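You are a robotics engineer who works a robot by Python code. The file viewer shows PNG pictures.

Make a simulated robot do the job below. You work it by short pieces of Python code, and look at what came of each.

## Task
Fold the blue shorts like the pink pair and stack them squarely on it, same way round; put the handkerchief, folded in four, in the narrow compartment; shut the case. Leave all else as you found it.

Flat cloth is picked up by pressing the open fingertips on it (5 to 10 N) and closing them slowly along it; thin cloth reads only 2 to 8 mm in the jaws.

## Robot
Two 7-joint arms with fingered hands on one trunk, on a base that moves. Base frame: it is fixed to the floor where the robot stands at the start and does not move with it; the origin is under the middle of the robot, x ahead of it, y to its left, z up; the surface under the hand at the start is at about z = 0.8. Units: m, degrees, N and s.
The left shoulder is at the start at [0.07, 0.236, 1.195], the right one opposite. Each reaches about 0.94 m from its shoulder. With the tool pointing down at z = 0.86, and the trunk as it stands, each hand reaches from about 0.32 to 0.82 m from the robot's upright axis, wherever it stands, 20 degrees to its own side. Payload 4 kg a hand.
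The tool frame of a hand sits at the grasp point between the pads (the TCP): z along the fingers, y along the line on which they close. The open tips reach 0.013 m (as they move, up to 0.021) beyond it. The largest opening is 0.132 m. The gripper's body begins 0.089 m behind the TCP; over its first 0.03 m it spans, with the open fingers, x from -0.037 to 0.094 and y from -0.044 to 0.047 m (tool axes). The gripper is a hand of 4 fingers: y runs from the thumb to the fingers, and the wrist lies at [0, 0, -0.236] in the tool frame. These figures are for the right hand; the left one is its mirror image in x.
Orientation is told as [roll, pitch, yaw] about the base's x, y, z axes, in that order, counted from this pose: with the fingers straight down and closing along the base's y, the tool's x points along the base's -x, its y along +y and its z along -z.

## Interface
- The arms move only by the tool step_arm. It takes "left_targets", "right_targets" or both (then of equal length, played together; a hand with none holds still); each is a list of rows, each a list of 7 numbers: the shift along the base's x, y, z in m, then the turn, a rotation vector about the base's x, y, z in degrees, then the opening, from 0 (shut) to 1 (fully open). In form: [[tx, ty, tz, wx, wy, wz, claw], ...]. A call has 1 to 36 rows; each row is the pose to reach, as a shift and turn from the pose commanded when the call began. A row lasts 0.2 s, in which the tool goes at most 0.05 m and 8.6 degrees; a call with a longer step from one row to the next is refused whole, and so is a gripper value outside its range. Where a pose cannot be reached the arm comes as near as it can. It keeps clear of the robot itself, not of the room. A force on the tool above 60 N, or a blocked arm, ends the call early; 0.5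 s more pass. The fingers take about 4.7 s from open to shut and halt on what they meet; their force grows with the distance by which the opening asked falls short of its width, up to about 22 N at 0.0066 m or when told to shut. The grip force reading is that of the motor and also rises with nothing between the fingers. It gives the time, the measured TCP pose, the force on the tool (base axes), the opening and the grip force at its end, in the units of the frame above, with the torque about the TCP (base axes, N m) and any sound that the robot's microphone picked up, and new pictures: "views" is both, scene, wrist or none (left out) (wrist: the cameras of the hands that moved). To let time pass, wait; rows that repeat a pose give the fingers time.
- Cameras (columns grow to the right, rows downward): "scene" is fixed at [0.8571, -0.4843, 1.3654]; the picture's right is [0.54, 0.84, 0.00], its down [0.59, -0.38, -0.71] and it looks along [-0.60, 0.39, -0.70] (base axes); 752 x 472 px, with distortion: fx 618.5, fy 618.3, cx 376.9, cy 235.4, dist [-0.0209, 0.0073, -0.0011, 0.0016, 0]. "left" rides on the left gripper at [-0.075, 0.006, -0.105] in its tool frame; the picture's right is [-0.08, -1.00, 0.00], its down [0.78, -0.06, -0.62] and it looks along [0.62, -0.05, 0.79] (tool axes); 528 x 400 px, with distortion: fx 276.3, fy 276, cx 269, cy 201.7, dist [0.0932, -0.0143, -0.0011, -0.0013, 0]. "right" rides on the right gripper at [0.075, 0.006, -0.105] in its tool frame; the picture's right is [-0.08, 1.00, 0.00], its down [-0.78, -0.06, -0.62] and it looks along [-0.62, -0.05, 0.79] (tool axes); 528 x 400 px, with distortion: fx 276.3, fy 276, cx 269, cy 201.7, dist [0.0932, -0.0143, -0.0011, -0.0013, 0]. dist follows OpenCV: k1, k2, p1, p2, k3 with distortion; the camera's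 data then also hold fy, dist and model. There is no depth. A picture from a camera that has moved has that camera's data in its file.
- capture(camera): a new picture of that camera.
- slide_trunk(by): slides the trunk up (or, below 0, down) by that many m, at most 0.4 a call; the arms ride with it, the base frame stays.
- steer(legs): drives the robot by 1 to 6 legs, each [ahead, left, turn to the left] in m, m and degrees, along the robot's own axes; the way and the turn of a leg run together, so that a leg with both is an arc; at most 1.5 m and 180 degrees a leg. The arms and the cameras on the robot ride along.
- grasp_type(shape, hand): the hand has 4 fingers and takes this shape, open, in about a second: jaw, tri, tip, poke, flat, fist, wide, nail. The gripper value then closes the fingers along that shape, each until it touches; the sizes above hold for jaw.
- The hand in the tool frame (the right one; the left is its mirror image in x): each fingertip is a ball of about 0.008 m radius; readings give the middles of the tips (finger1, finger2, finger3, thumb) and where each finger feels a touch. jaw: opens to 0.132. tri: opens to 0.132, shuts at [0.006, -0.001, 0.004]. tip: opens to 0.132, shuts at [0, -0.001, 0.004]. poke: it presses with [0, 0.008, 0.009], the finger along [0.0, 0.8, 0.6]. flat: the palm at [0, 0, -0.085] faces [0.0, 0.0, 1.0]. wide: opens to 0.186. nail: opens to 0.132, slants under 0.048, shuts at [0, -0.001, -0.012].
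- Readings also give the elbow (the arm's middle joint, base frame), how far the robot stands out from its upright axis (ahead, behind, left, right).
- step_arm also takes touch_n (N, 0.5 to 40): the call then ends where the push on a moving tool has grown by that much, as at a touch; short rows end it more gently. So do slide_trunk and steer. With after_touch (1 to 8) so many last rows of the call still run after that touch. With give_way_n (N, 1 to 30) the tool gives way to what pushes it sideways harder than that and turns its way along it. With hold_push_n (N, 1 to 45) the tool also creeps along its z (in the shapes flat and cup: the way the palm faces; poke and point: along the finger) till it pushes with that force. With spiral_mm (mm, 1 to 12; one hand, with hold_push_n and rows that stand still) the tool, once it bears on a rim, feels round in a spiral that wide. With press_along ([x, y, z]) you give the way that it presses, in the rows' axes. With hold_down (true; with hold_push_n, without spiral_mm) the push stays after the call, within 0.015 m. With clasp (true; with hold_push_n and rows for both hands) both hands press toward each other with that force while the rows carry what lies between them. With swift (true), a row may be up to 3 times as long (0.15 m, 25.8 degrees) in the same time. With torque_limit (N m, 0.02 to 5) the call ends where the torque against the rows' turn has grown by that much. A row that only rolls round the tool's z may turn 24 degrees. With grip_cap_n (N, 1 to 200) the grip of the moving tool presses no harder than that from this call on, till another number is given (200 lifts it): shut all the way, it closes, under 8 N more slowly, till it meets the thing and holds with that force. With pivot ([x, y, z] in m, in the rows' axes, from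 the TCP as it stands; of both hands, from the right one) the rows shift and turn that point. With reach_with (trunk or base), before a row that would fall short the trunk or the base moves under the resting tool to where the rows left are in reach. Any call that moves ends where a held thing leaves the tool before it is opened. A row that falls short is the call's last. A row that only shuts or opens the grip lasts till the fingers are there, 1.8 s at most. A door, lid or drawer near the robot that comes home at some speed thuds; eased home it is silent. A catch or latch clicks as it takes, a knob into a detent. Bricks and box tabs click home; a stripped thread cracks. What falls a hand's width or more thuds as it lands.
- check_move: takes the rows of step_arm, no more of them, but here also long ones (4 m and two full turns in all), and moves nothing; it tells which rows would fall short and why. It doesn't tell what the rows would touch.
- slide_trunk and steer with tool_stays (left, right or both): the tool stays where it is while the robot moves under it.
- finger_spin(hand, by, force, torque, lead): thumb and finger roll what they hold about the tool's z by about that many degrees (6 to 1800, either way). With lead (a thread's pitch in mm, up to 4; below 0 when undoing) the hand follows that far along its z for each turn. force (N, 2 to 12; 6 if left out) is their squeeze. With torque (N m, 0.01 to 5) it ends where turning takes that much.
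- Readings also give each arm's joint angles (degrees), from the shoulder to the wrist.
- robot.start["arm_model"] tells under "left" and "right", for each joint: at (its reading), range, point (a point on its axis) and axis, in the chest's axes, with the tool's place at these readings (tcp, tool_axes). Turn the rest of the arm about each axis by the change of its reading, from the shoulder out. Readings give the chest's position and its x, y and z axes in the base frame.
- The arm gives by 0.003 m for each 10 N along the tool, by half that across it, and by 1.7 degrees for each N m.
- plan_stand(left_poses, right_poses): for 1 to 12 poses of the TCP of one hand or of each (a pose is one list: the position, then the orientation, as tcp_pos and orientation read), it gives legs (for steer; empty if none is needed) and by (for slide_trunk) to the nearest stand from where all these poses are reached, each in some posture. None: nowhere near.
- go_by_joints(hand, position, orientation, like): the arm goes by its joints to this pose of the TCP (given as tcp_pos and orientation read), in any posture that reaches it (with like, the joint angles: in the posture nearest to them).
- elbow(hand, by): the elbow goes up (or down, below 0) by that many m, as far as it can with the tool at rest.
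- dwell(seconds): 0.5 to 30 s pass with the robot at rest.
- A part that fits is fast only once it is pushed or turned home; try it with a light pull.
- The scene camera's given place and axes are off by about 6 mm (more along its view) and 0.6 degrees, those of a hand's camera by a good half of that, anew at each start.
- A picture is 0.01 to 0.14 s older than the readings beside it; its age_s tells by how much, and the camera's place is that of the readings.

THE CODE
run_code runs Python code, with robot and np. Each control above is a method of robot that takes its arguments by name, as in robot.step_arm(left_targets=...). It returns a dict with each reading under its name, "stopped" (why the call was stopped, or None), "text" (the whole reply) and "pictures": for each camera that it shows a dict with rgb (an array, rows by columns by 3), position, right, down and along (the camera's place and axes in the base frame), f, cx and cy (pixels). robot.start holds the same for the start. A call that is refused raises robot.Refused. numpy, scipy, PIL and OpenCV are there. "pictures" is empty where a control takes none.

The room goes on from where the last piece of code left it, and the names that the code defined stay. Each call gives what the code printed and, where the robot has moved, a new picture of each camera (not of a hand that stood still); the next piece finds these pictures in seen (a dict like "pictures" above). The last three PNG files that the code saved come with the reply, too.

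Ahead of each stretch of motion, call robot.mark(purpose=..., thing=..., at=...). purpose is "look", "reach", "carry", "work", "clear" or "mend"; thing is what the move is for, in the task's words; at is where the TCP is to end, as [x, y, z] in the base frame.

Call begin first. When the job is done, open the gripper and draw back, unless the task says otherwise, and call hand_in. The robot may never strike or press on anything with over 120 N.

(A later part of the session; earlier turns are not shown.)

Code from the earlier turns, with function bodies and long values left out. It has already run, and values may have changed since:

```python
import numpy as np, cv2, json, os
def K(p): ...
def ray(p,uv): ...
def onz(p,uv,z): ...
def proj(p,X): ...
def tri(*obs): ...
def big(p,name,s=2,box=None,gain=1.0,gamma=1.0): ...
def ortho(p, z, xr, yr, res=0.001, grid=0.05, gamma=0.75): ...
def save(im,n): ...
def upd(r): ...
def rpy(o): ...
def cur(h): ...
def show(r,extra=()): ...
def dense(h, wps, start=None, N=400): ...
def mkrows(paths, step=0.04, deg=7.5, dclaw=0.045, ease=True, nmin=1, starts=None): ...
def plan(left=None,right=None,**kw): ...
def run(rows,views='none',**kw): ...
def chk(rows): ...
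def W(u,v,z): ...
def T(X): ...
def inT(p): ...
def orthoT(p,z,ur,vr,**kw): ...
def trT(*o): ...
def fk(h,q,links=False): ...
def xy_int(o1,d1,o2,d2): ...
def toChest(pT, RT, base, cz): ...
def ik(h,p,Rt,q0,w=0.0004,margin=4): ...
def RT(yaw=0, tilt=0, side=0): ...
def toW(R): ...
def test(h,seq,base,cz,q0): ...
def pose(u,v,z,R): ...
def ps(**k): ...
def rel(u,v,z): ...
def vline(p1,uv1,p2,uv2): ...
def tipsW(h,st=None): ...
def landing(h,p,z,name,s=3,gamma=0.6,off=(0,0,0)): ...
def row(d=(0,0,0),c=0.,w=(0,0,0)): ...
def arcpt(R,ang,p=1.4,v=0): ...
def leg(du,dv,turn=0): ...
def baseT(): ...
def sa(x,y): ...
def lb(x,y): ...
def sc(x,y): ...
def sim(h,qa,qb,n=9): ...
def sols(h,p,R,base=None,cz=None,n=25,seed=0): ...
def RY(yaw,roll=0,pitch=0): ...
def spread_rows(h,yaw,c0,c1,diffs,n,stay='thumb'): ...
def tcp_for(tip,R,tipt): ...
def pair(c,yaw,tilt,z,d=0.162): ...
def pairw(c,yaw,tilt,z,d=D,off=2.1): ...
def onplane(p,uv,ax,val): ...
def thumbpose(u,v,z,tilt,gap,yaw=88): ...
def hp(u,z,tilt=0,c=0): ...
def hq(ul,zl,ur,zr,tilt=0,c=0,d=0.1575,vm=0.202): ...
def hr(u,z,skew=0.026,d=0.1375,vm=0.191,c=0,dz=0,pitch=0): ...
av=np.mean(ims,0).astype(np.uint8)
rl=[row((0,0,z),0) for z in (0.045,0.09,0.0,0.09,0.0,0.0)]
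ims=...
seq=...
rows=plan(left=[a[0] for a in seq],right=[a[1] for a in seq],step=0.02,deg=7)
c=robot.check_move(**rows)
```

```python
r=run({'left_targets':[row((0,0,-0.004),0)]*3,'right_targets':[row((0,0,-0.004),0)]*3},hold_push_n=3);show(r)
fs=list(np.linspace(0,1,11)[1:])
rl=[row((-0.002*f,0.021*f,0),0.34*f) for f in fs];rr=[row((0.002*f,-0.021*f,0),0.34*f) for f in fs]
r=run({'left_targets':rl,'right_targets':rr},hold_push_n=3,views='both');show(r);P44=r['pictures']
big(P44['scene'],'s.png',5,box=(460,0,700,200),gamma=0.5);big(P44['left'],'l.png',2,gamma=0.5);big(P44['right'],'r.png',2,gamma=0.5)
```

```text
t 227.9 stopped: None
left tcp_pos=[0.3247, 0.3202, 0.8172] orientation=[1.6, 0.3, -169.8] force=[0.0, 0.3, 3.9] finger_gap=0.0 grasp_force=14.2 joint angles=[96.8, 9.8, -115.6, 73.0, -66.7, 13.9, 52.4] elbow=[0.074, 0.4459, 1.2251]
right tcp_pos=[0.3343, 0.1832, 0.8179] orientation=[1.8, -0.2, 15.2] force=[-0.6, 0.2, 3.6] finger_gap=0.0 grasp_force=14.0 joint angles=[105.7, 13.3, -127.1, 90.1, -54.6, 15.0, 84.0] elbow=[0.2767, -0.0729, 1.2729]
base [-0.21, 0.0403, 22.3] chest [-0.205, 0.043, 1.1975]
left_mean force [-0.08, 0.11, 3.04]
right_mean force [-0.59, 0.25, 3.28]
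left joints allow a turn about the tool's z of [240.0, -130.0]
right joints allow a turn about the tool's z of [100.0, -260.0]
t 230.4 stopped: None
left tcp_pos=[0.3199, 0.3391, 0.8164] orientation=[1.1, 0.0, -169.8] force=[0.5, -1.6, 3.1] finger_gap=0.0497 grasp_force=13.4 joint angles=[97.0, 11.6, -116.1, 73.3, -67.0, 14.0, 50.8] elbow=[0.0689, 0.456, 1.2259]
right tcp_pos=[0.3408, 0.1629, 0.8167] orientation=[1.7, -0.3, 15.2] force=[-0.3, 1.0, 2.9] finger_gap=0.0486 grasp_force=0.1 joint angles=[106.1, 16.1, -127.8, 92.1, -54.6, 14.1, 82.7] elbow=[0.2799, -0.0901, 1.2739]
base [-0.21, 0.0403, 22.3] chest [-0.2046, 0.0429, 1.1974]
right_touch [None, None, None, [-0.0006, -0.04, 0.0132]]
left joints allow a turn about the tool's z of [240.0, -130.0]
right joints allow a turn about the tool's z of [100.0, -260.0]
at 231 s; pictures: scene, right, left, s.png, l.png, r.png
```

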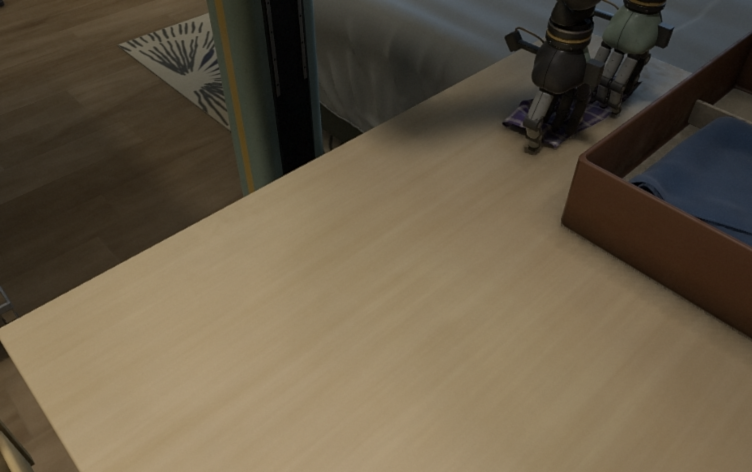

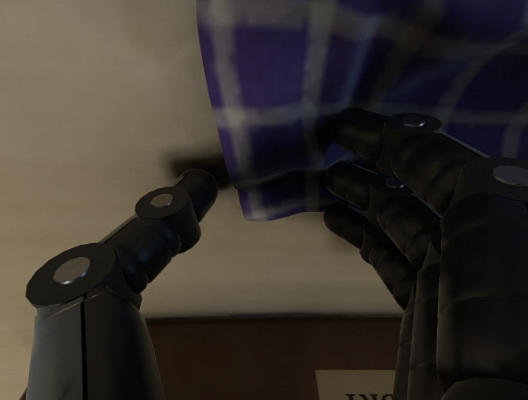

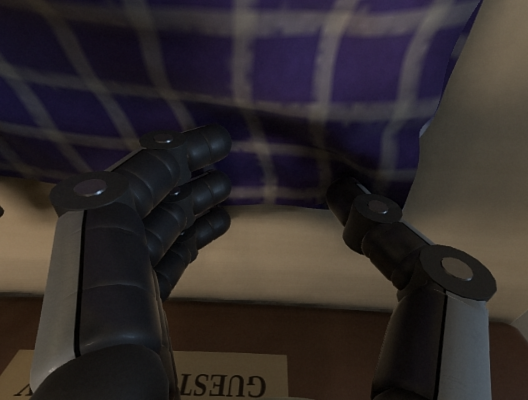

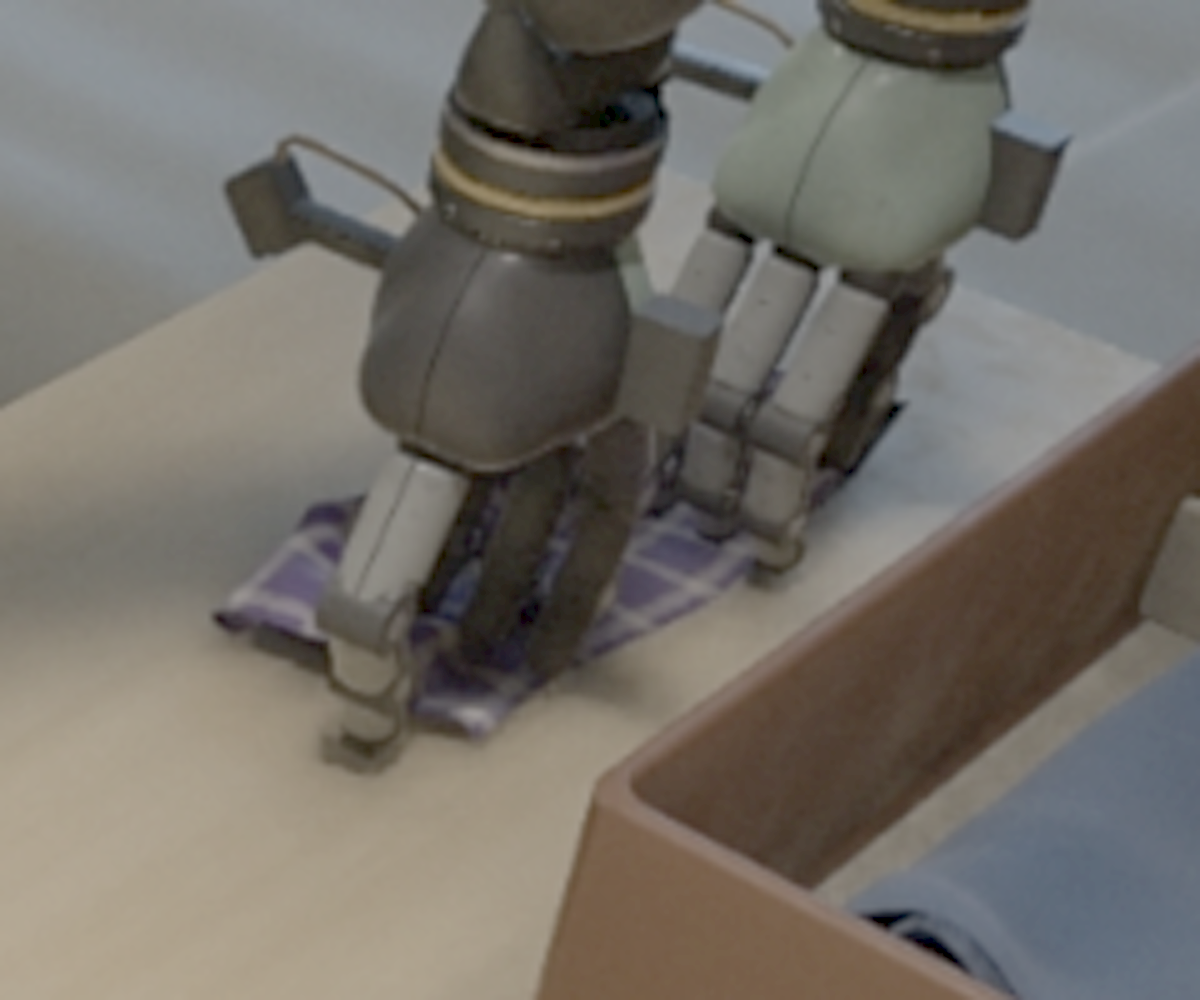

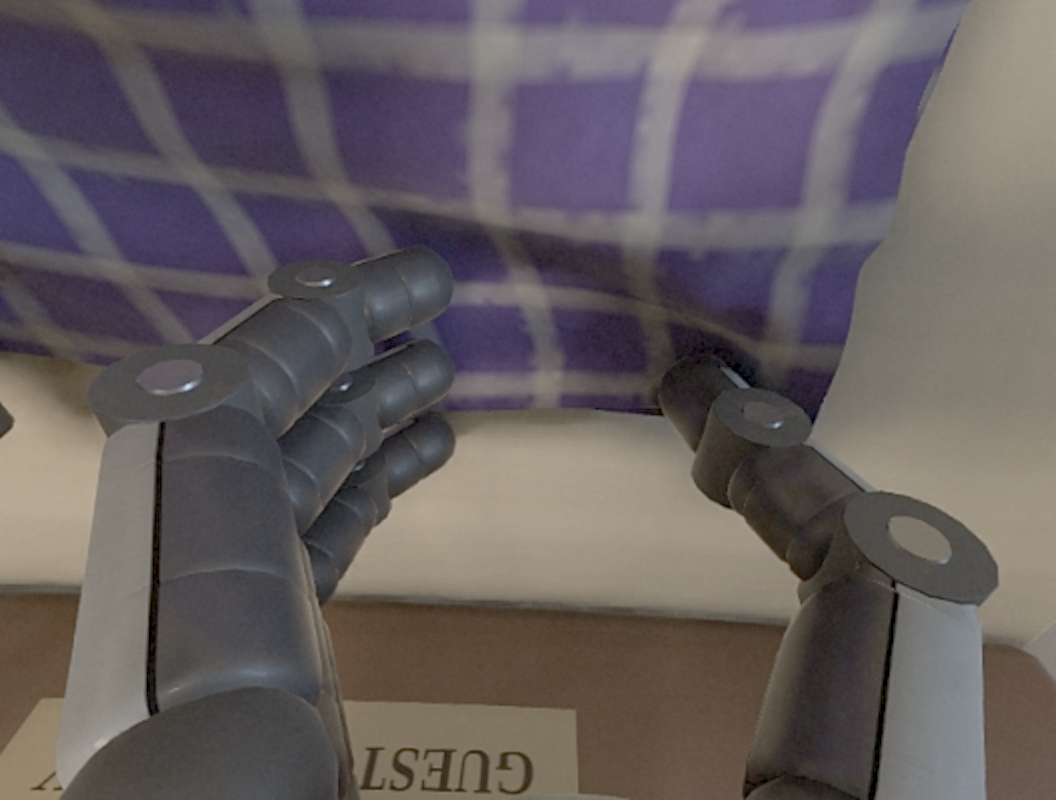

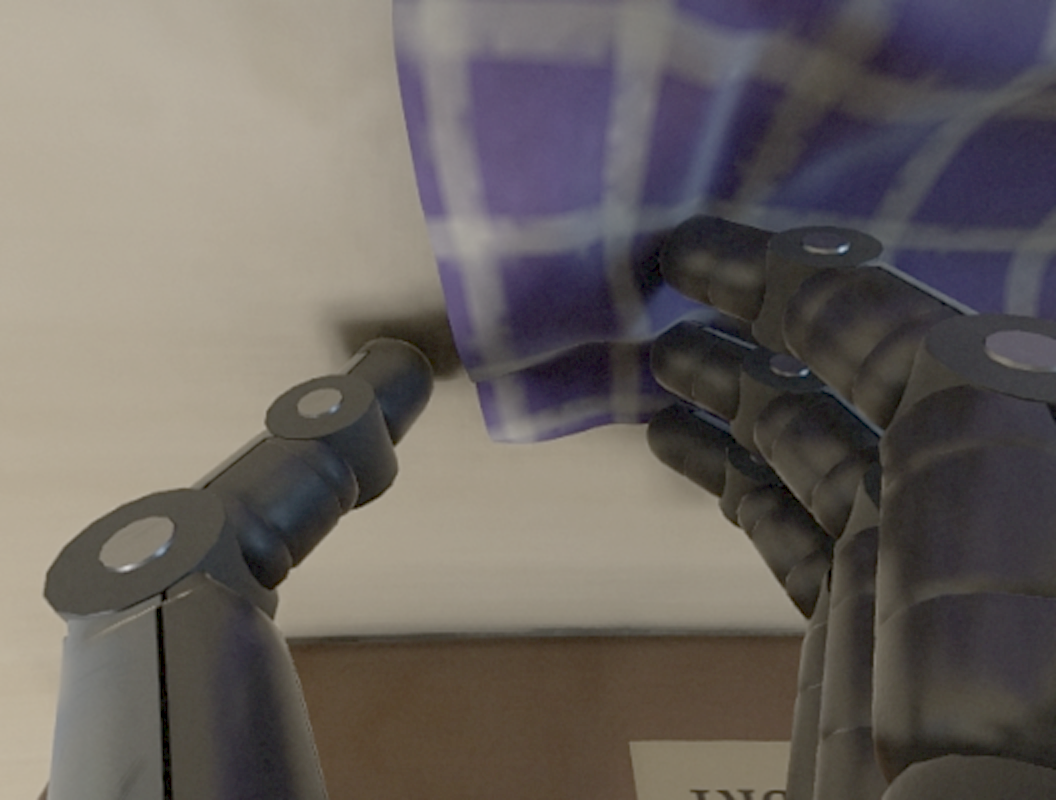

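```python
rows=plan(left=[(W(0.372,0.279,0.85),None,0.36),(W(0.325,0.28,0.92),None,0.4)],right=[(W(0.362,0.102,0.85),None,0.36),(W(0.325,0.102,0.92),None,0.4)],step=0.025)
r=run(rows,views='both');show(r);P45=r['pictures']
big(P45['scene'],'s.png',8,box=(480,50,660,170),gamma=0.5);big(np.hstack([P45['left']['rgb'][:260],P45['right']['rgb'][:260]]),'l.png',1.6,gamma=0.5)
ims=[orthoT(p,0.808,(0.22,0.44),(0.03,0.36),gamma=0.55,res=0.0004,grid=0.02) for p in (P45['left'],P45['right'])]
save(np.vstack(ims),'o.png')
```

```text
t 233.5 stopped: None
left tcp_pos=[0.2707, 0.3336, 0.9191] orientation=[1.4, 0.0, -169.8] force=[0.3, -0.3, -0.3] finger_gap=0.0513 grasp_force=0.1 joint angles=[111.1, 19.2, -114.8, 92.6, -70.2, 19.6, 60.5] elbow=[0.0282, 0.488, 1.3051]
right tcp_pos=[0.3021, 0.1572, 0.9202] orientation=[1.5, 0.1, 15.2] force=[-0.4, 0.3, 0.1] finger_gap=0.052 grasp_force=0.0 joint angles=[118.0, 19.8, -121.5, 103.8, -61.5, 20.5, 89.2] elbow=[0.262, -0.12, 1.3389]
base [-0.21, 0.0403, 22.3] chest [-0.2044, 0.0431, 1.1958]
left joints allow a turn about the tool's z of [250.0, -110.0]
right joints allow a turn about the tool's z of [90.0, -270.0]
at 233 s; pictures: scene, right, left, s.png, l.png, o.png
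```

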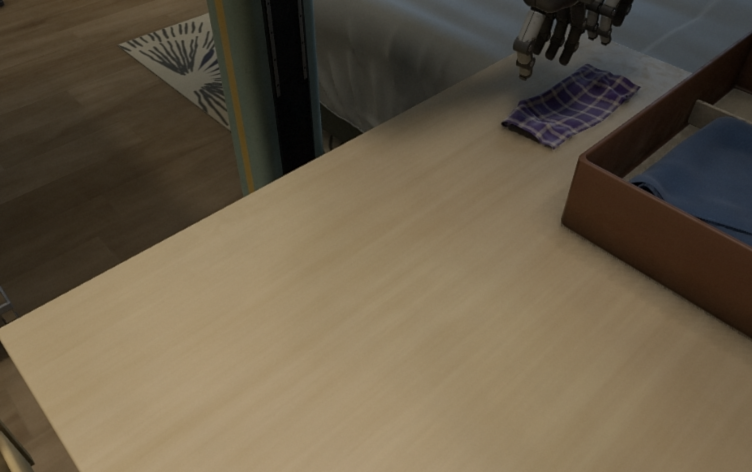

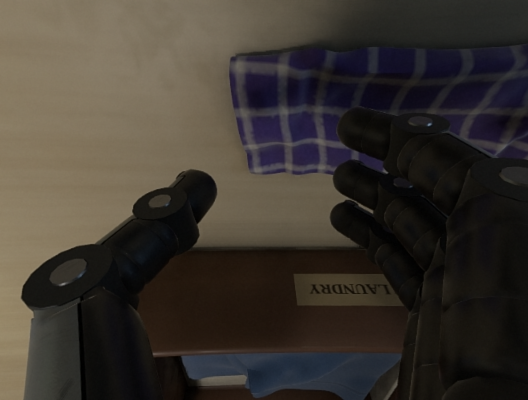

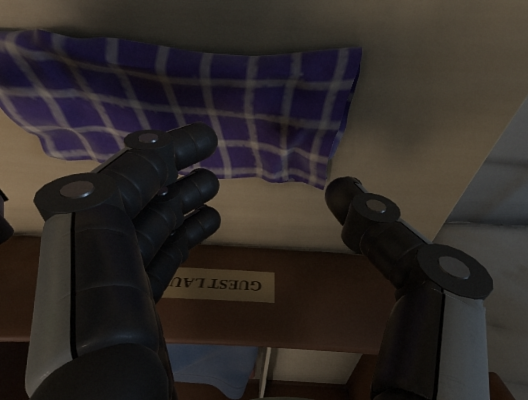

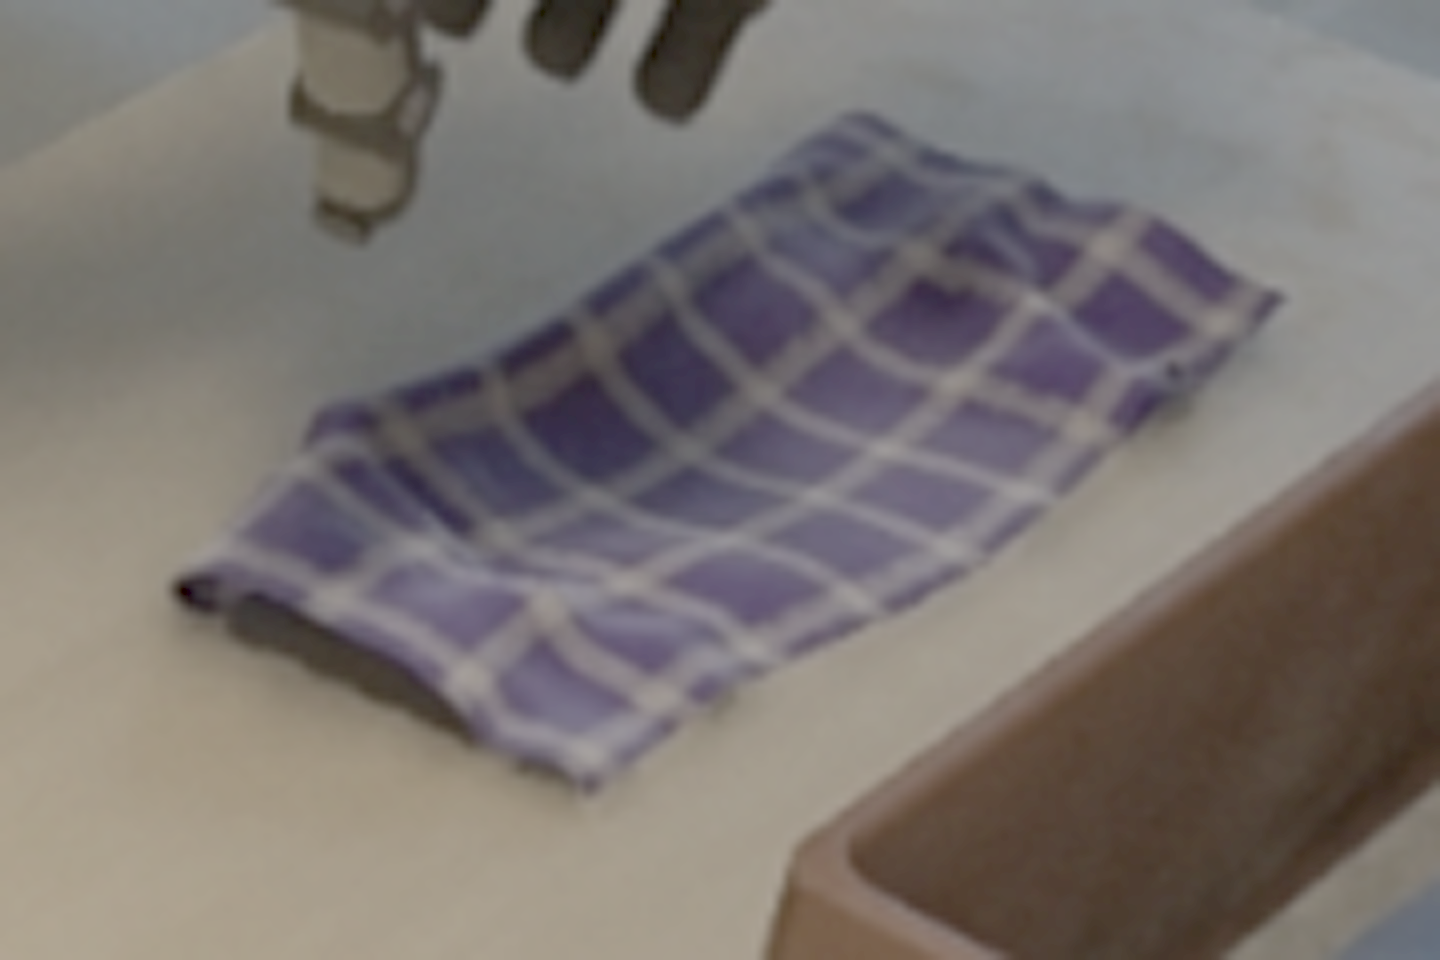

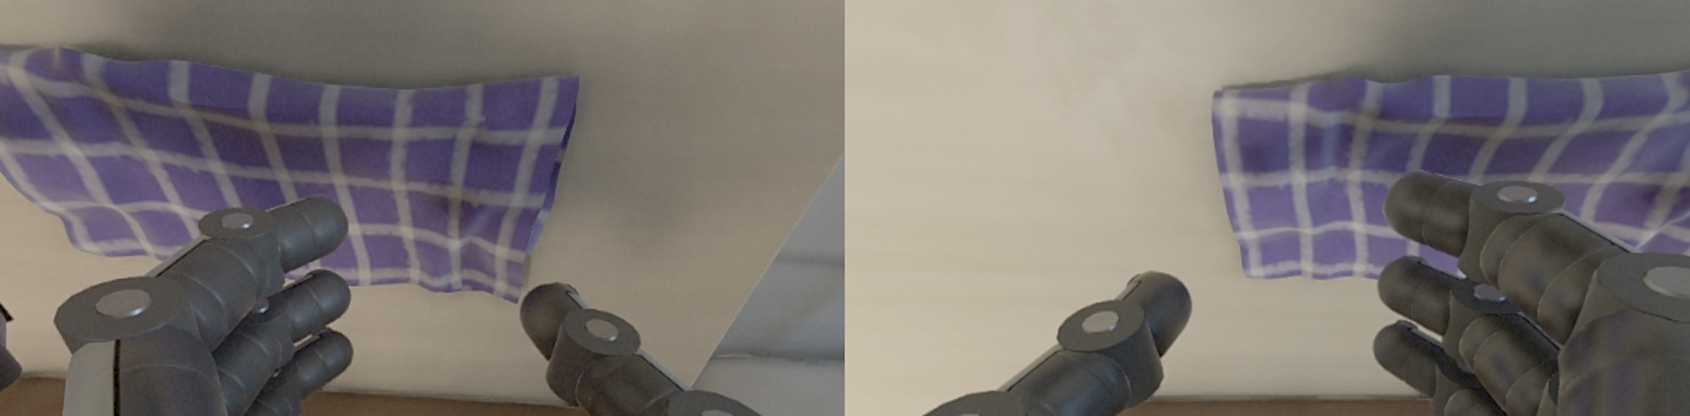

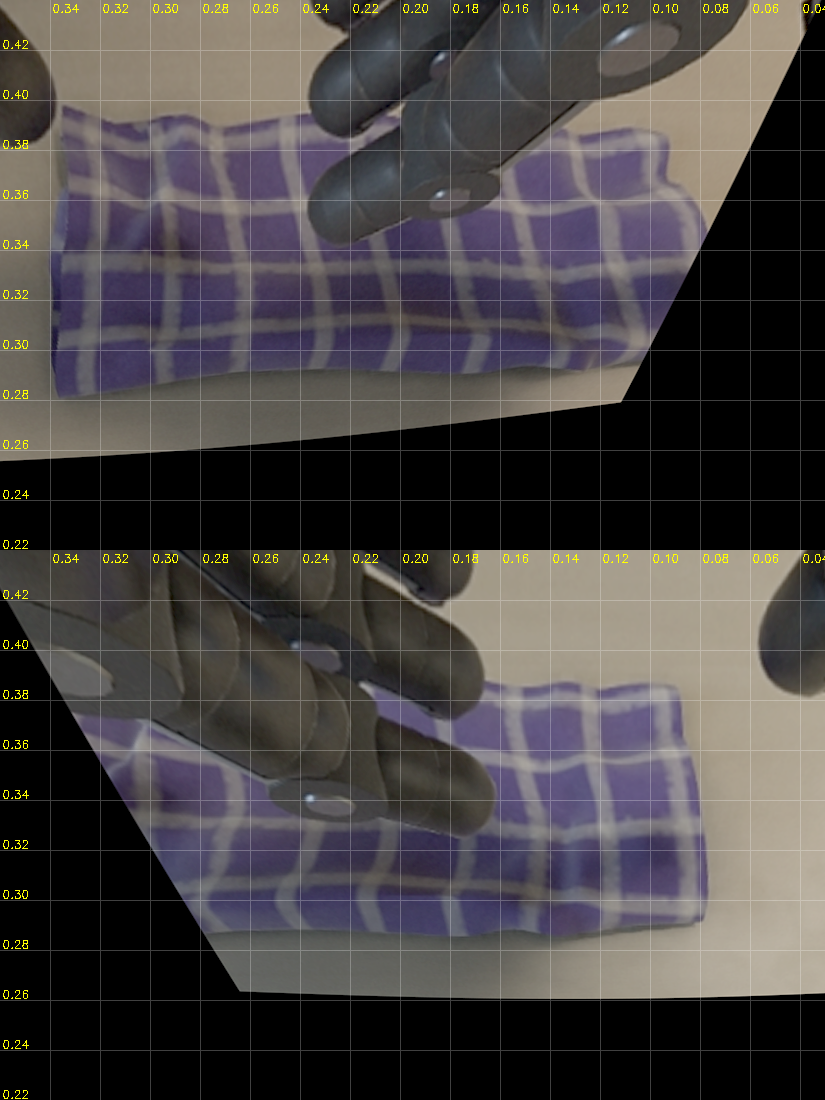

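```python
S,L_,R_=P45['scene'],P45['left'],P45['right']
big(L_,'l.png',4,box=(0,10,380,200),gamma=0.5);big(R_,'r.png',4,box=(200,20,528,200),gamma=0.5)
ims=[robot.capture(camera='scene')['pictures']['scene']['rgb'].astype(float) for i in range(5)]
big(np.mean(ims,0).astype(np.uint8),'s.png',10,box=(495,55,650,155),gamma=0.45)
```

```text
at 233 s; pictures: l.png, r.png, s.png
```

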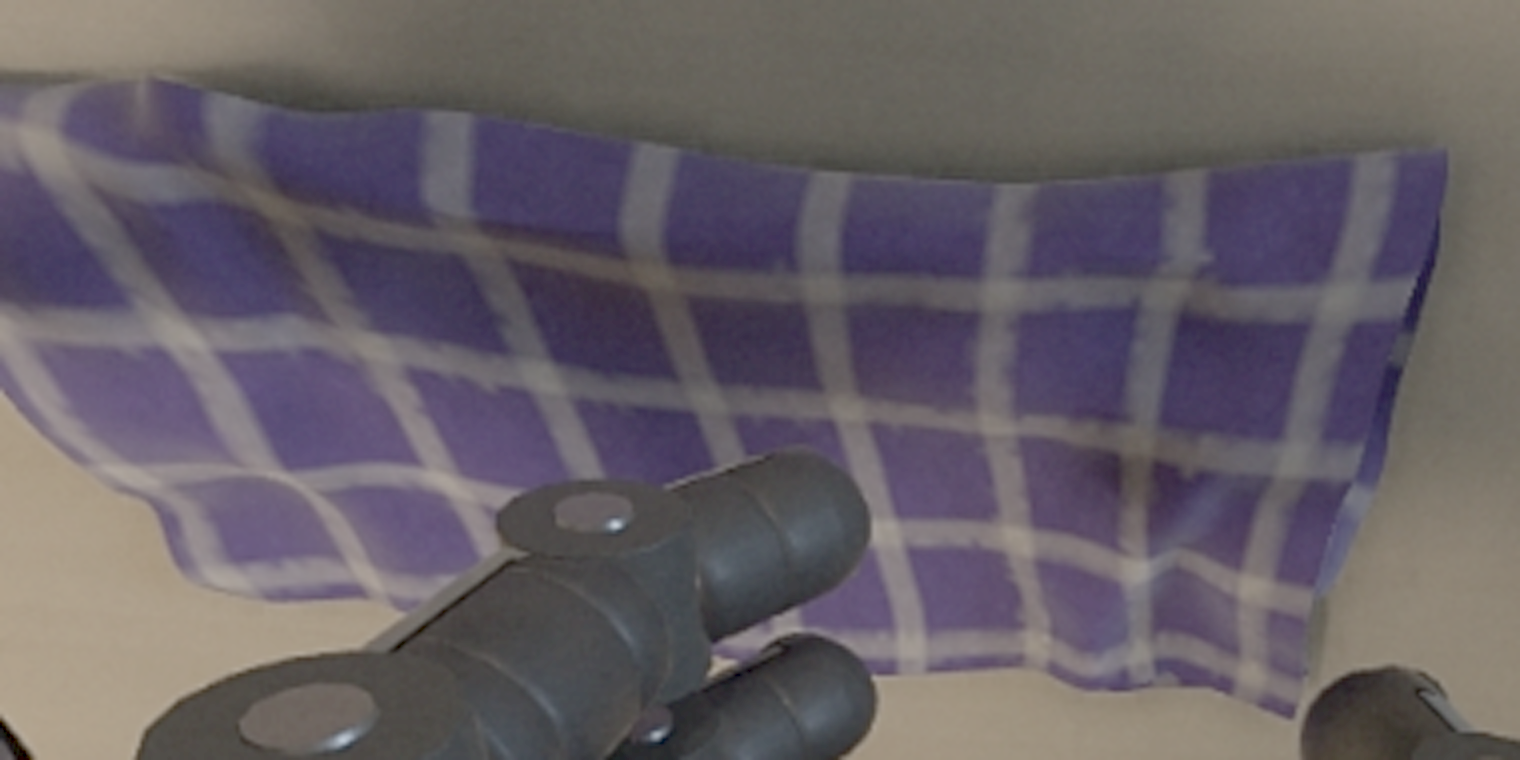

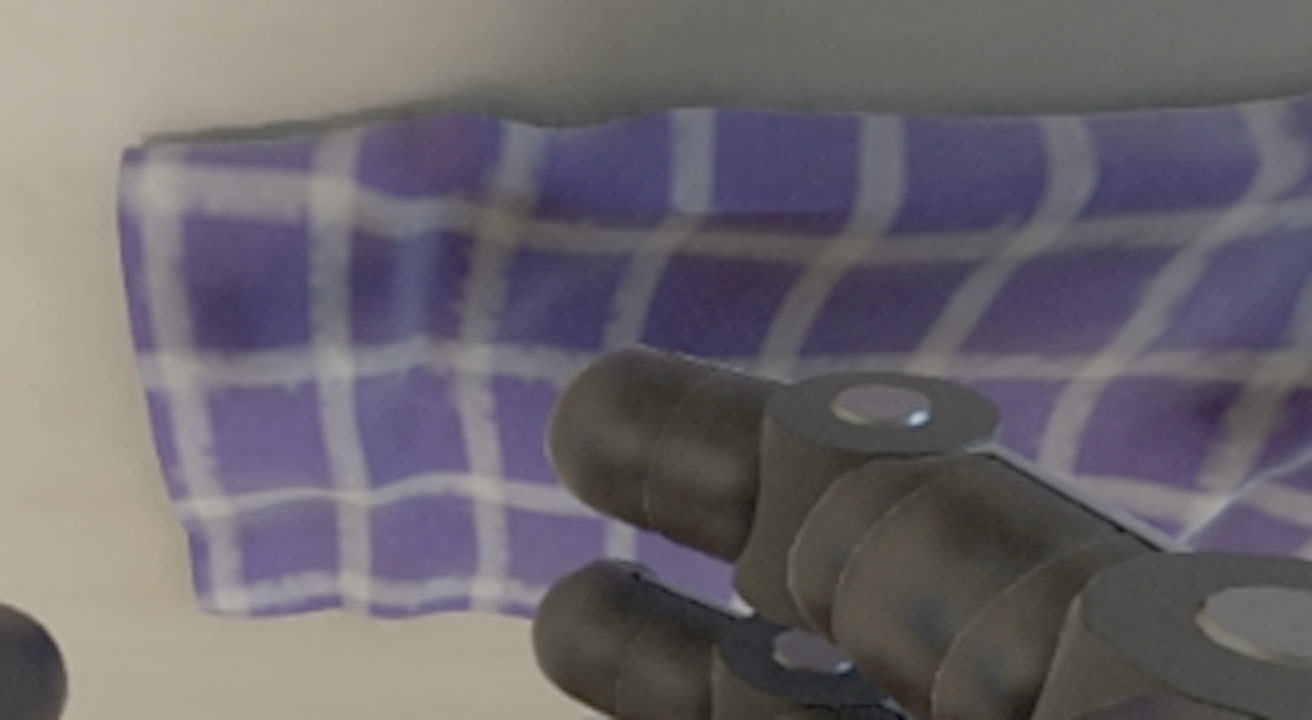

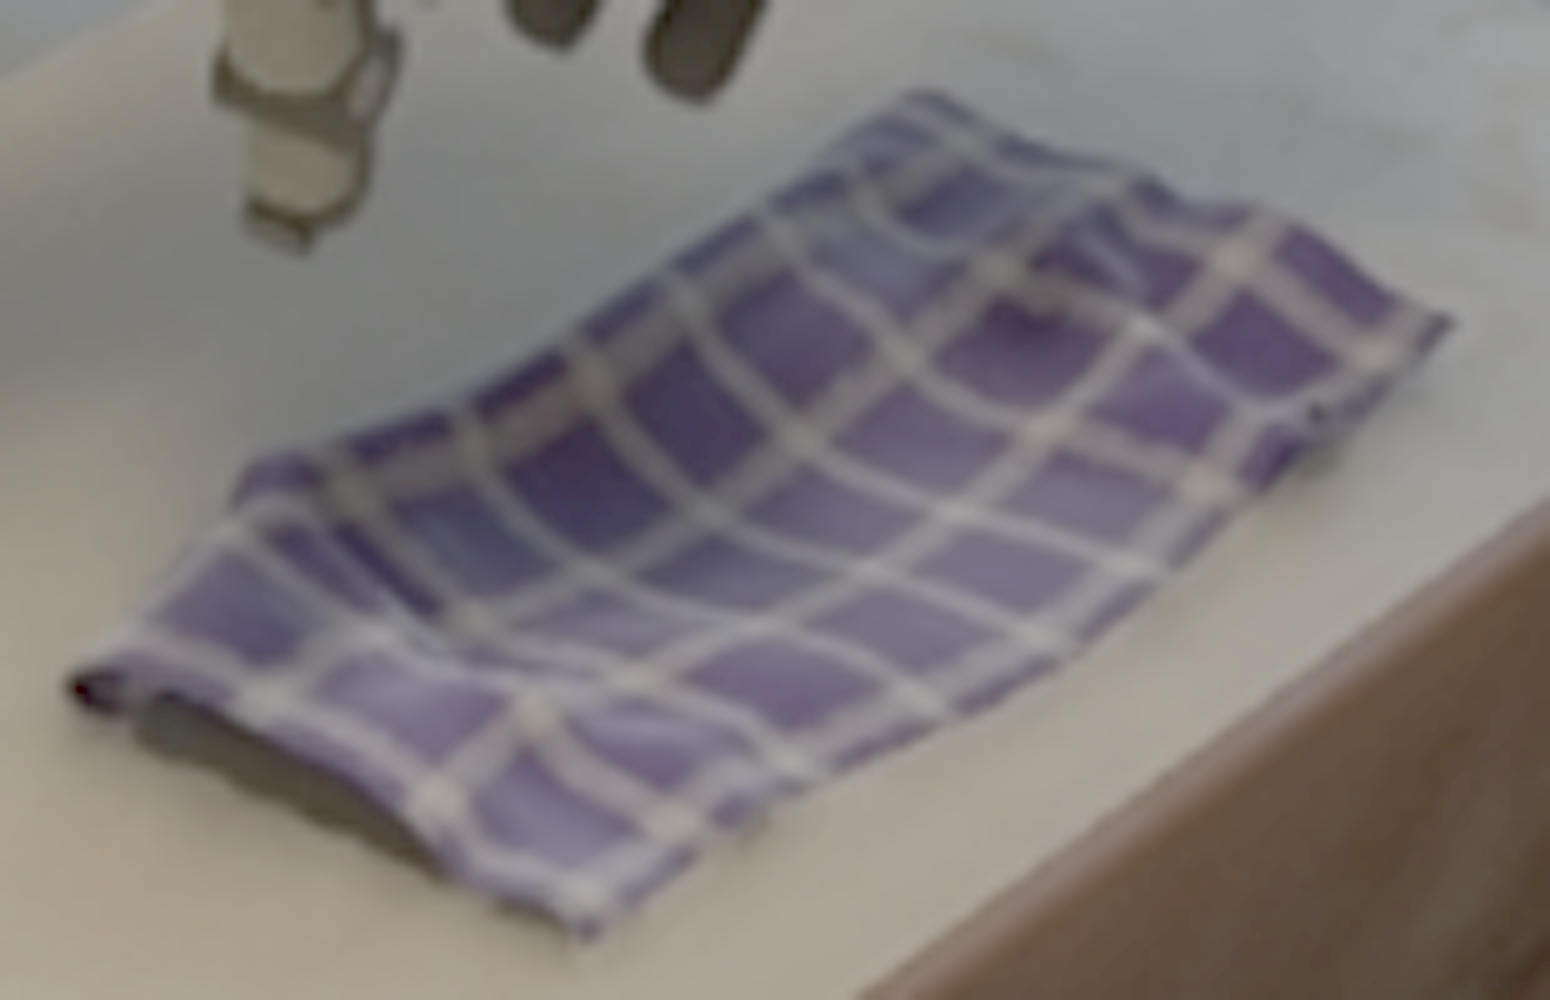

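```python
fs_=lambda x,y:(495+(x-4.5)/10,55+(y-4.5)/10)
fl=lambda x,y:((x-1.5)/4,10+(y-1.5)/4)
fr=lambda x,y:(200+(x-1.5)/4,20+(y-1.5)/4)
# column k from right(1) to left(9); rows: stripe 4,3,2
Sp={4:{1:(135,635),2:(235,530),3:(345,490),4:(475,445),5:(592,378),6:(695,303),7:(790,243),8:(872,198),9:(975,150)},3:{1:(270,700),2:(378,635),3:(478,632),4:(590,572),5:(703,512),6:(800,435),7:(905,358),8:(1003,268),9:(1115,195)},2:{1:(440,800),2:(535,705),3:(640,678),4:(765,625),5:(868,570),6:(958,510),7:(1050,428),8:(1140,330),9:(1240,255)},1:{1:(585,895),2:(675,820),3:(790,760),6:(1135,570),7:(1205,485),9:(1385,355)}}
Lp={4:{2:(45,145),3:(268,208),4:(478,245),5:(660,275),6:(823,290),7:(1000,295),8:(1165,293),9:(1350,302)},3:{1:(10,325),2:(182,332),3:(372,350),4:(540,375),5:(705,400),6:(843,410),7:(1000,422),8:(1142,440),9:(1303,455)},2:{1:(135,478),2:(270,472),3:(445,485),6:(890,532),7:(1015,537),8:(1138,572),9:(1258,592)},1:{1:(225,583),2:(362,580),6:(910,648),7:(1035,648),9:(1250,680)}}
Rp_={4:{1:(158,190),2:(335,195),3:(503,225),4:(672,240),5:(845,250),6:(1030,240),7:(1228,218)},3:{1:(180,370),2:(332,365),3:(477,357),7:(1100,368),8:(1288,370)},2:{1:(212,510),2:(352,497),3:(487,492)},1:{1:(232,598),2:(355,592),3:(490,592)}}
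for s_ in (4,3,2,1):
    out=[]
    for k in range(1,10):
        obs=[]
        if k in Sp[s_]:obs.append((S,fs_(*Sp[s_][k])))
        if k in Lp[s_]:obs.append((L_,fl(*Lp[s_][k])))
        if k in Rp_[s_]:obs.append((R_,fr(*Rp_[s_][k])))
        if len(obs)>=2:
            X,e=trT(*obs);out.append((k,list(map(float,X.round(3))),float(np.max(e))))
    print(s_);[print('  ',o) for o in out]
```

```text
4
   (1, [0.295, 0.085, 0.818], 2.1)
   (2, [0.295, 0.115, 0.823], 14.0)
   (3, [0.3, 0.143, 0.821], 14.9)
   (4, [0.303, 0.173, 0.818], 11.8)
   (5, [0.304, 0.203, 0.82], 10.3)
   (6, [0.303, 0.231, 0.823], 9.0)
   (7, [0.301, 0.262, 0.822], 8.4)
   (8, [0.299, 0.289, 0.818], 9.2)
   (9, [0.299, 0.321, 0.815], 8.5)
3
   (1, [0.326, 0.088, 0.817], 15.6)
   (2, [0.325, 0.116, 0.816], 12.0)
   (3, [0.327, 0.144, 0.807], 9.7)
   (4, [0.328, 0.172, 0.806], 10.5)
   (5, [0.329, 0.202, 0.806], 10.1)
   (6, [0.328, 0.23, 0.808], 8.9)
   (7, [0.328, 0.261, 0.812], 6.2)
   (8, [0.326, 0.288, 0.819], 5.4)
   (9, [0.326, 0.319, 0.819], 6.0)
2
   (1, [0.356, 0.093, 0.813], 11.0)
   (2, [0.351, 0.121, 0.815], 8.2)
   (3, [0.353, 0.15, 0.809], 7.3)
   (6, [0.355, 0.237, 0.804], 7.7)
   (7, [0.352, 0.265, 0.807], 6.4)
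   (8, [0.352, 0.29, 0.817], 7.9)
   (9, [0.353, 0.315, 0.821], 6.4)
1
   (1, [0.381, 0.096, 0.807], 8.9)
   (2, [0.378, 0.124, 0.807], 7.7)
   (3, [0.377, 0.152, 0.807], 5.1)
   (6, [0.384, 0.242, 0.805], 5.7)
   (7, [0.379, 0.27, 0.807], 6.2)
   (9, [0.38, 0.319, 0.812], 5.2)
at 233 s; pictures: none, as the robot has not moved
```

```python
Rp=toW(RY(90,0.0));c1=0.30
rows=plan(left=[(W(0.31,0.295,0.89),toW(RY(135,0)),0.35),(W(0.298,0.289,0.855),Rp,c1),(W(0.298,0.289,0.83),Rp,c1)],
          right=[(W(0.31,0.125,0.89),toW(RY(47,0)),0.35),(W(0.298,0.152,0.855),Rp,c1),(W(0.298,0.152,0.83),Rp,c1)],step=0.02,deg=7.5,dclaw=0.04)
c=robot.check_move(**rows);print(c['text'][:300]);print(len(rows['left_targets']))
if 'every row is in reach' in c['text']:
    robot.mark(purpose='mend',thing='handkerchief',at=list(W(0.298,0.289,0.82)))
    r=run(rows,views='both');show(r);P46=r['pictures']
    landing('left',P46['left'],0.807,'l.png',s=2,gamma=0.5);landing('right',P46['right'],0.807,'r.png',s=2,gamma=0.5)
    big(P46['scene'],'s.png',5,box=(460,0,700,200),gamma=0.55)
```

```text
every row is in reach
left fingertips at the last pose, as now bent (base frame): [[0.206, 0.354, 0.825], [0.21, 0.331, 0.825], [0.214, 0.308, 0.825], [0.278, 0.343, 0.827]]
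right fingertips at the last pose, as now bent (base frame): [[0.237, 0.173, 0.824], [0.233, 0.196, 0.825], [0.23, 0.219, 0.82
15
t 236.9 stopped: None
left tcp_pos=[0.2425, 0.3363, 0.8294] orientation=[0.1, 0.1, 99.9] force=[0.3, -0.4, -0.2] finger_gap=0.039 grasp_force=0.0 joint angles=[107.9, 17.6, -126.1, 97.6, -57.7, 13.0, -24.1] elbow=[0.039, 0.485, 1.2831]
right tcp_pos=[0.2663, 0.2023, 0.83] orientation=[0.1, -0.1, 99.8] force=[-0.4, 0.3, 0.5] finger_gap=0.041 grasp_force=0.0 joint angles=[110.6, 7.3, -127.9, 99.2, -52.3, 14.8, 12.5] elbow=[0.26, -0.041, 1.3009]
base [-0.21, 0.0404, 22.3] chest [-0.205, 0.0435, 1.1967]
left joints allow a turn about the tool's z of [150.0, -200.0]
right joints allow a turn about the tool's z of [170.0, -190.0]
at 237 s; pictures: scene, right, left, l.png, r.png, s.png
```

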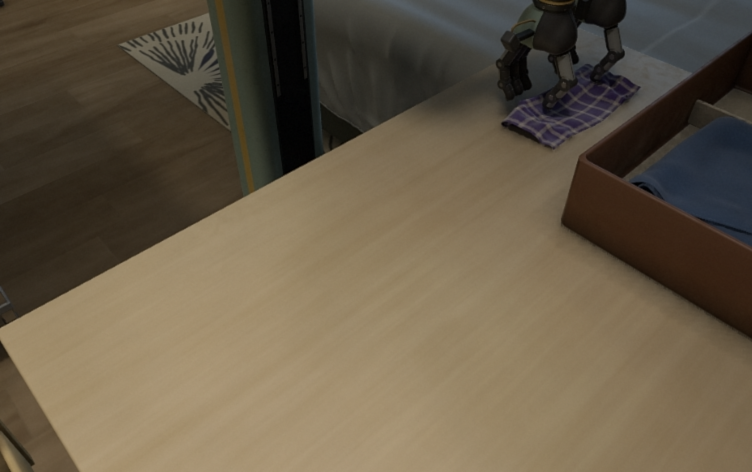

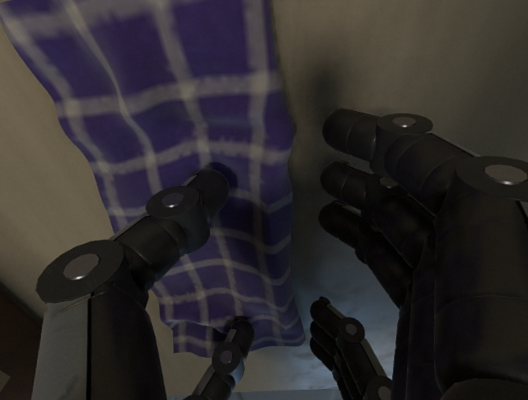

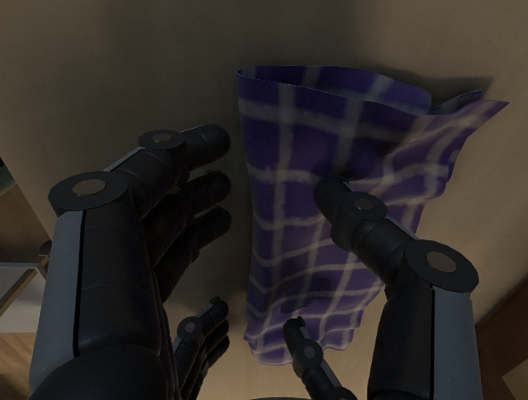

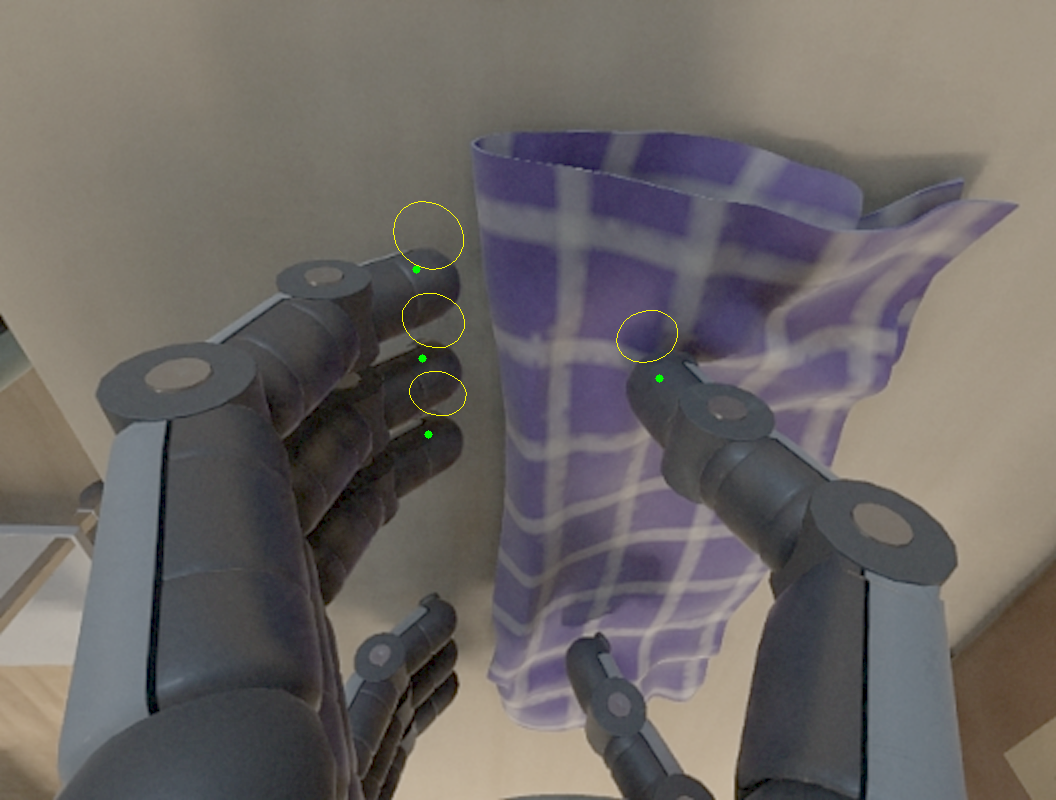

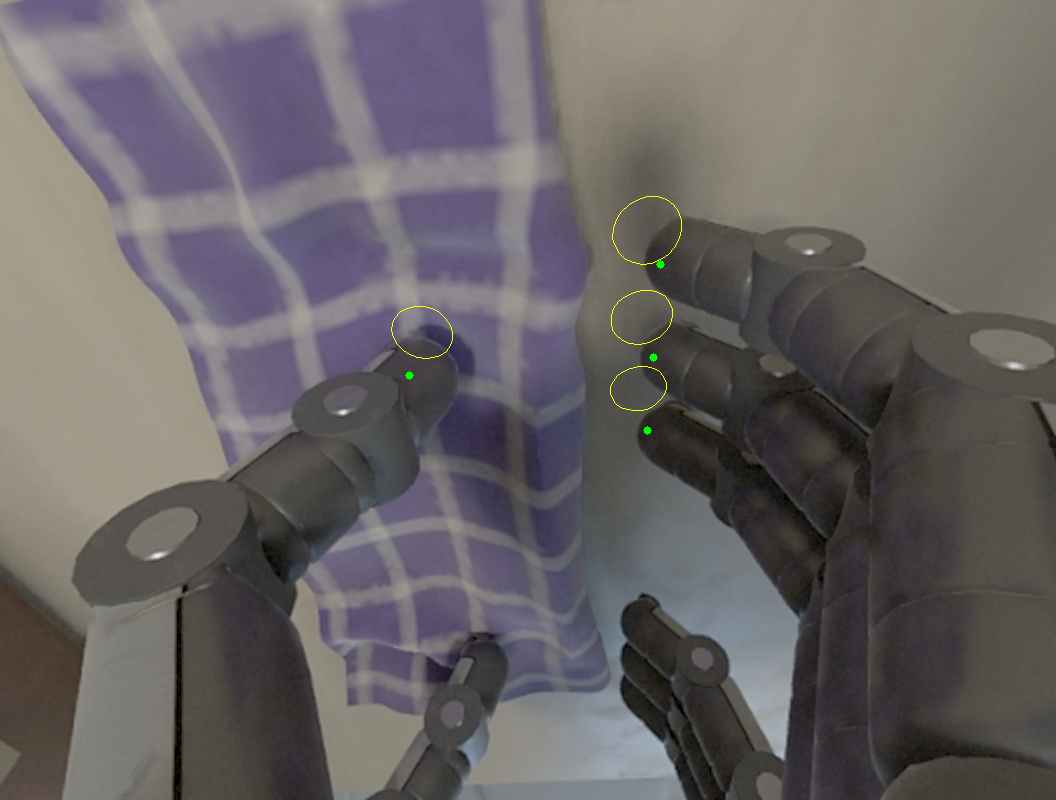

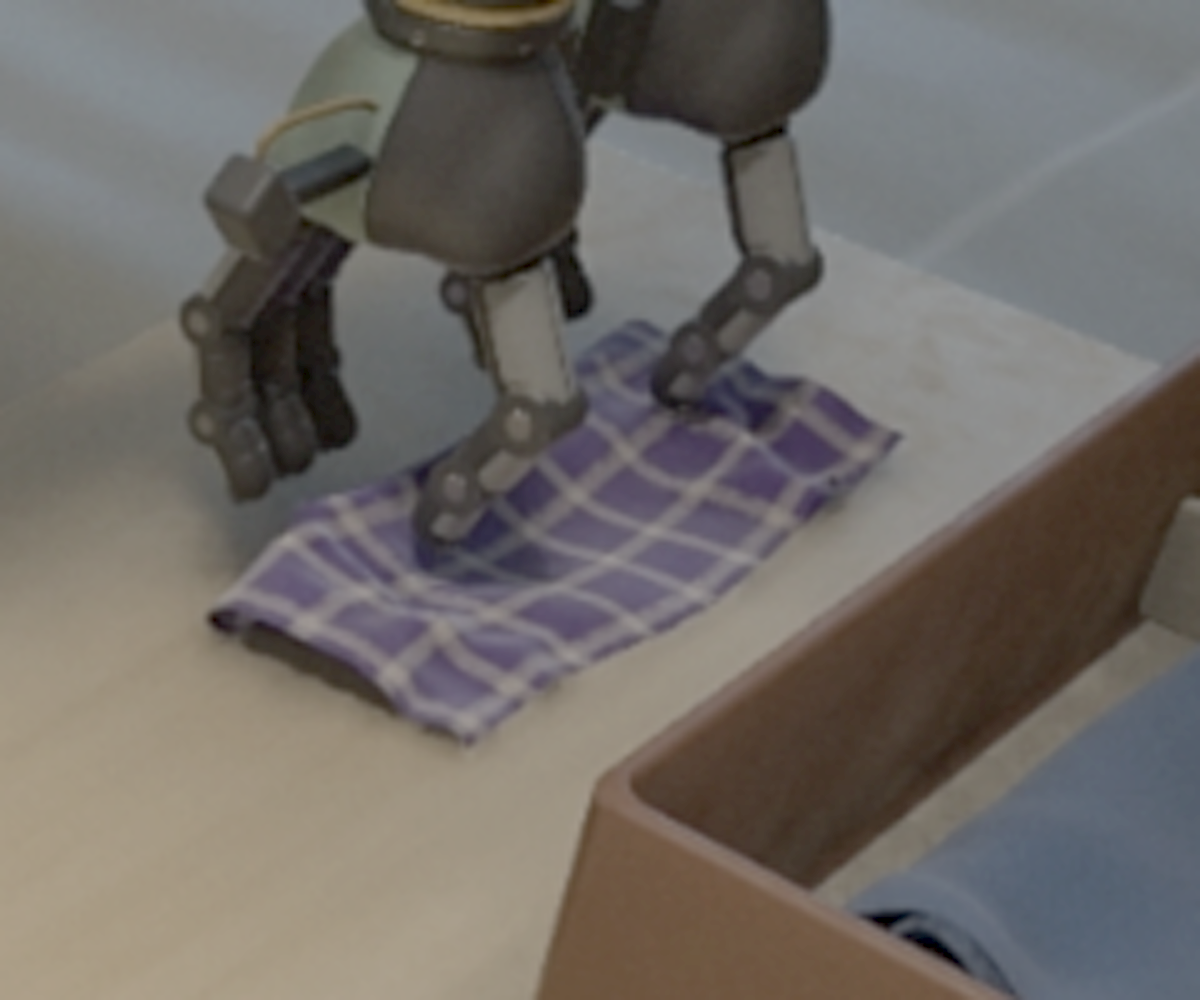

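```python
rl=[row((0,0,-0.005),c1),row((0,0,-0.0095),c1),row((0,0,-0.011),c1-0.01)]+[row((0,0,-0.011),c) for c in list(np.linspace(c1-0.01,0,9)[1:])+[0]]
r=run({'left_targets':rl,'right_targets':rl},grip_cap_n=12,views='both');show(r);P47=r['pictures']
big(P47['scene'],'s.png',5,box=(460,0,700,200),gamma=0.55);big(P47['left'],'l.png',2,gamma=0.5);big(P47['right'],'r.png',2,gamma=0.5)
```

```text
t 240.9 stopped: None
left tcp_pos=[0.2437, 0.3361, 0.8193] orientation=[0.2, 0.1, 99.9] force=[0.5, -1.1, -0.4] finger_gap=0.0059 grasp_force=11.9 joint angles=[106.7, 17.2, -126.5, 96.8, -57.1, 12.3, -24.4] elbow=[0.0419, 0.4839, 1.2771]
right tcp_pos=[0.2666, 0.2024, 0.8188] orientation=[0.1, -0.1, 99.8] force=[-0.8, 1.3, 0.7] finger_gap=0.0051 grasp_force=12.3 joint angles=[109.3, 6.9, -128.5, 98.4, -51.8, 13.9, 12.2] elbow=[0.261, -0.039, 1.2931]
base [-0.21, 0.0403, 22.3] chest [-0.2047, 0.0435, 1.1967]
left_mean force [0.32, -0.44, -0.36]
right_mean force [-0.61, 0.59, 0.58]
left joints allow a turn about the tool's z of [150.0, -200.0]
right joints allow a turn about the tool's z of [170.0, -190.0]
at 241 s; pictures: scene, right, left, s.png, l.png, r.png
```

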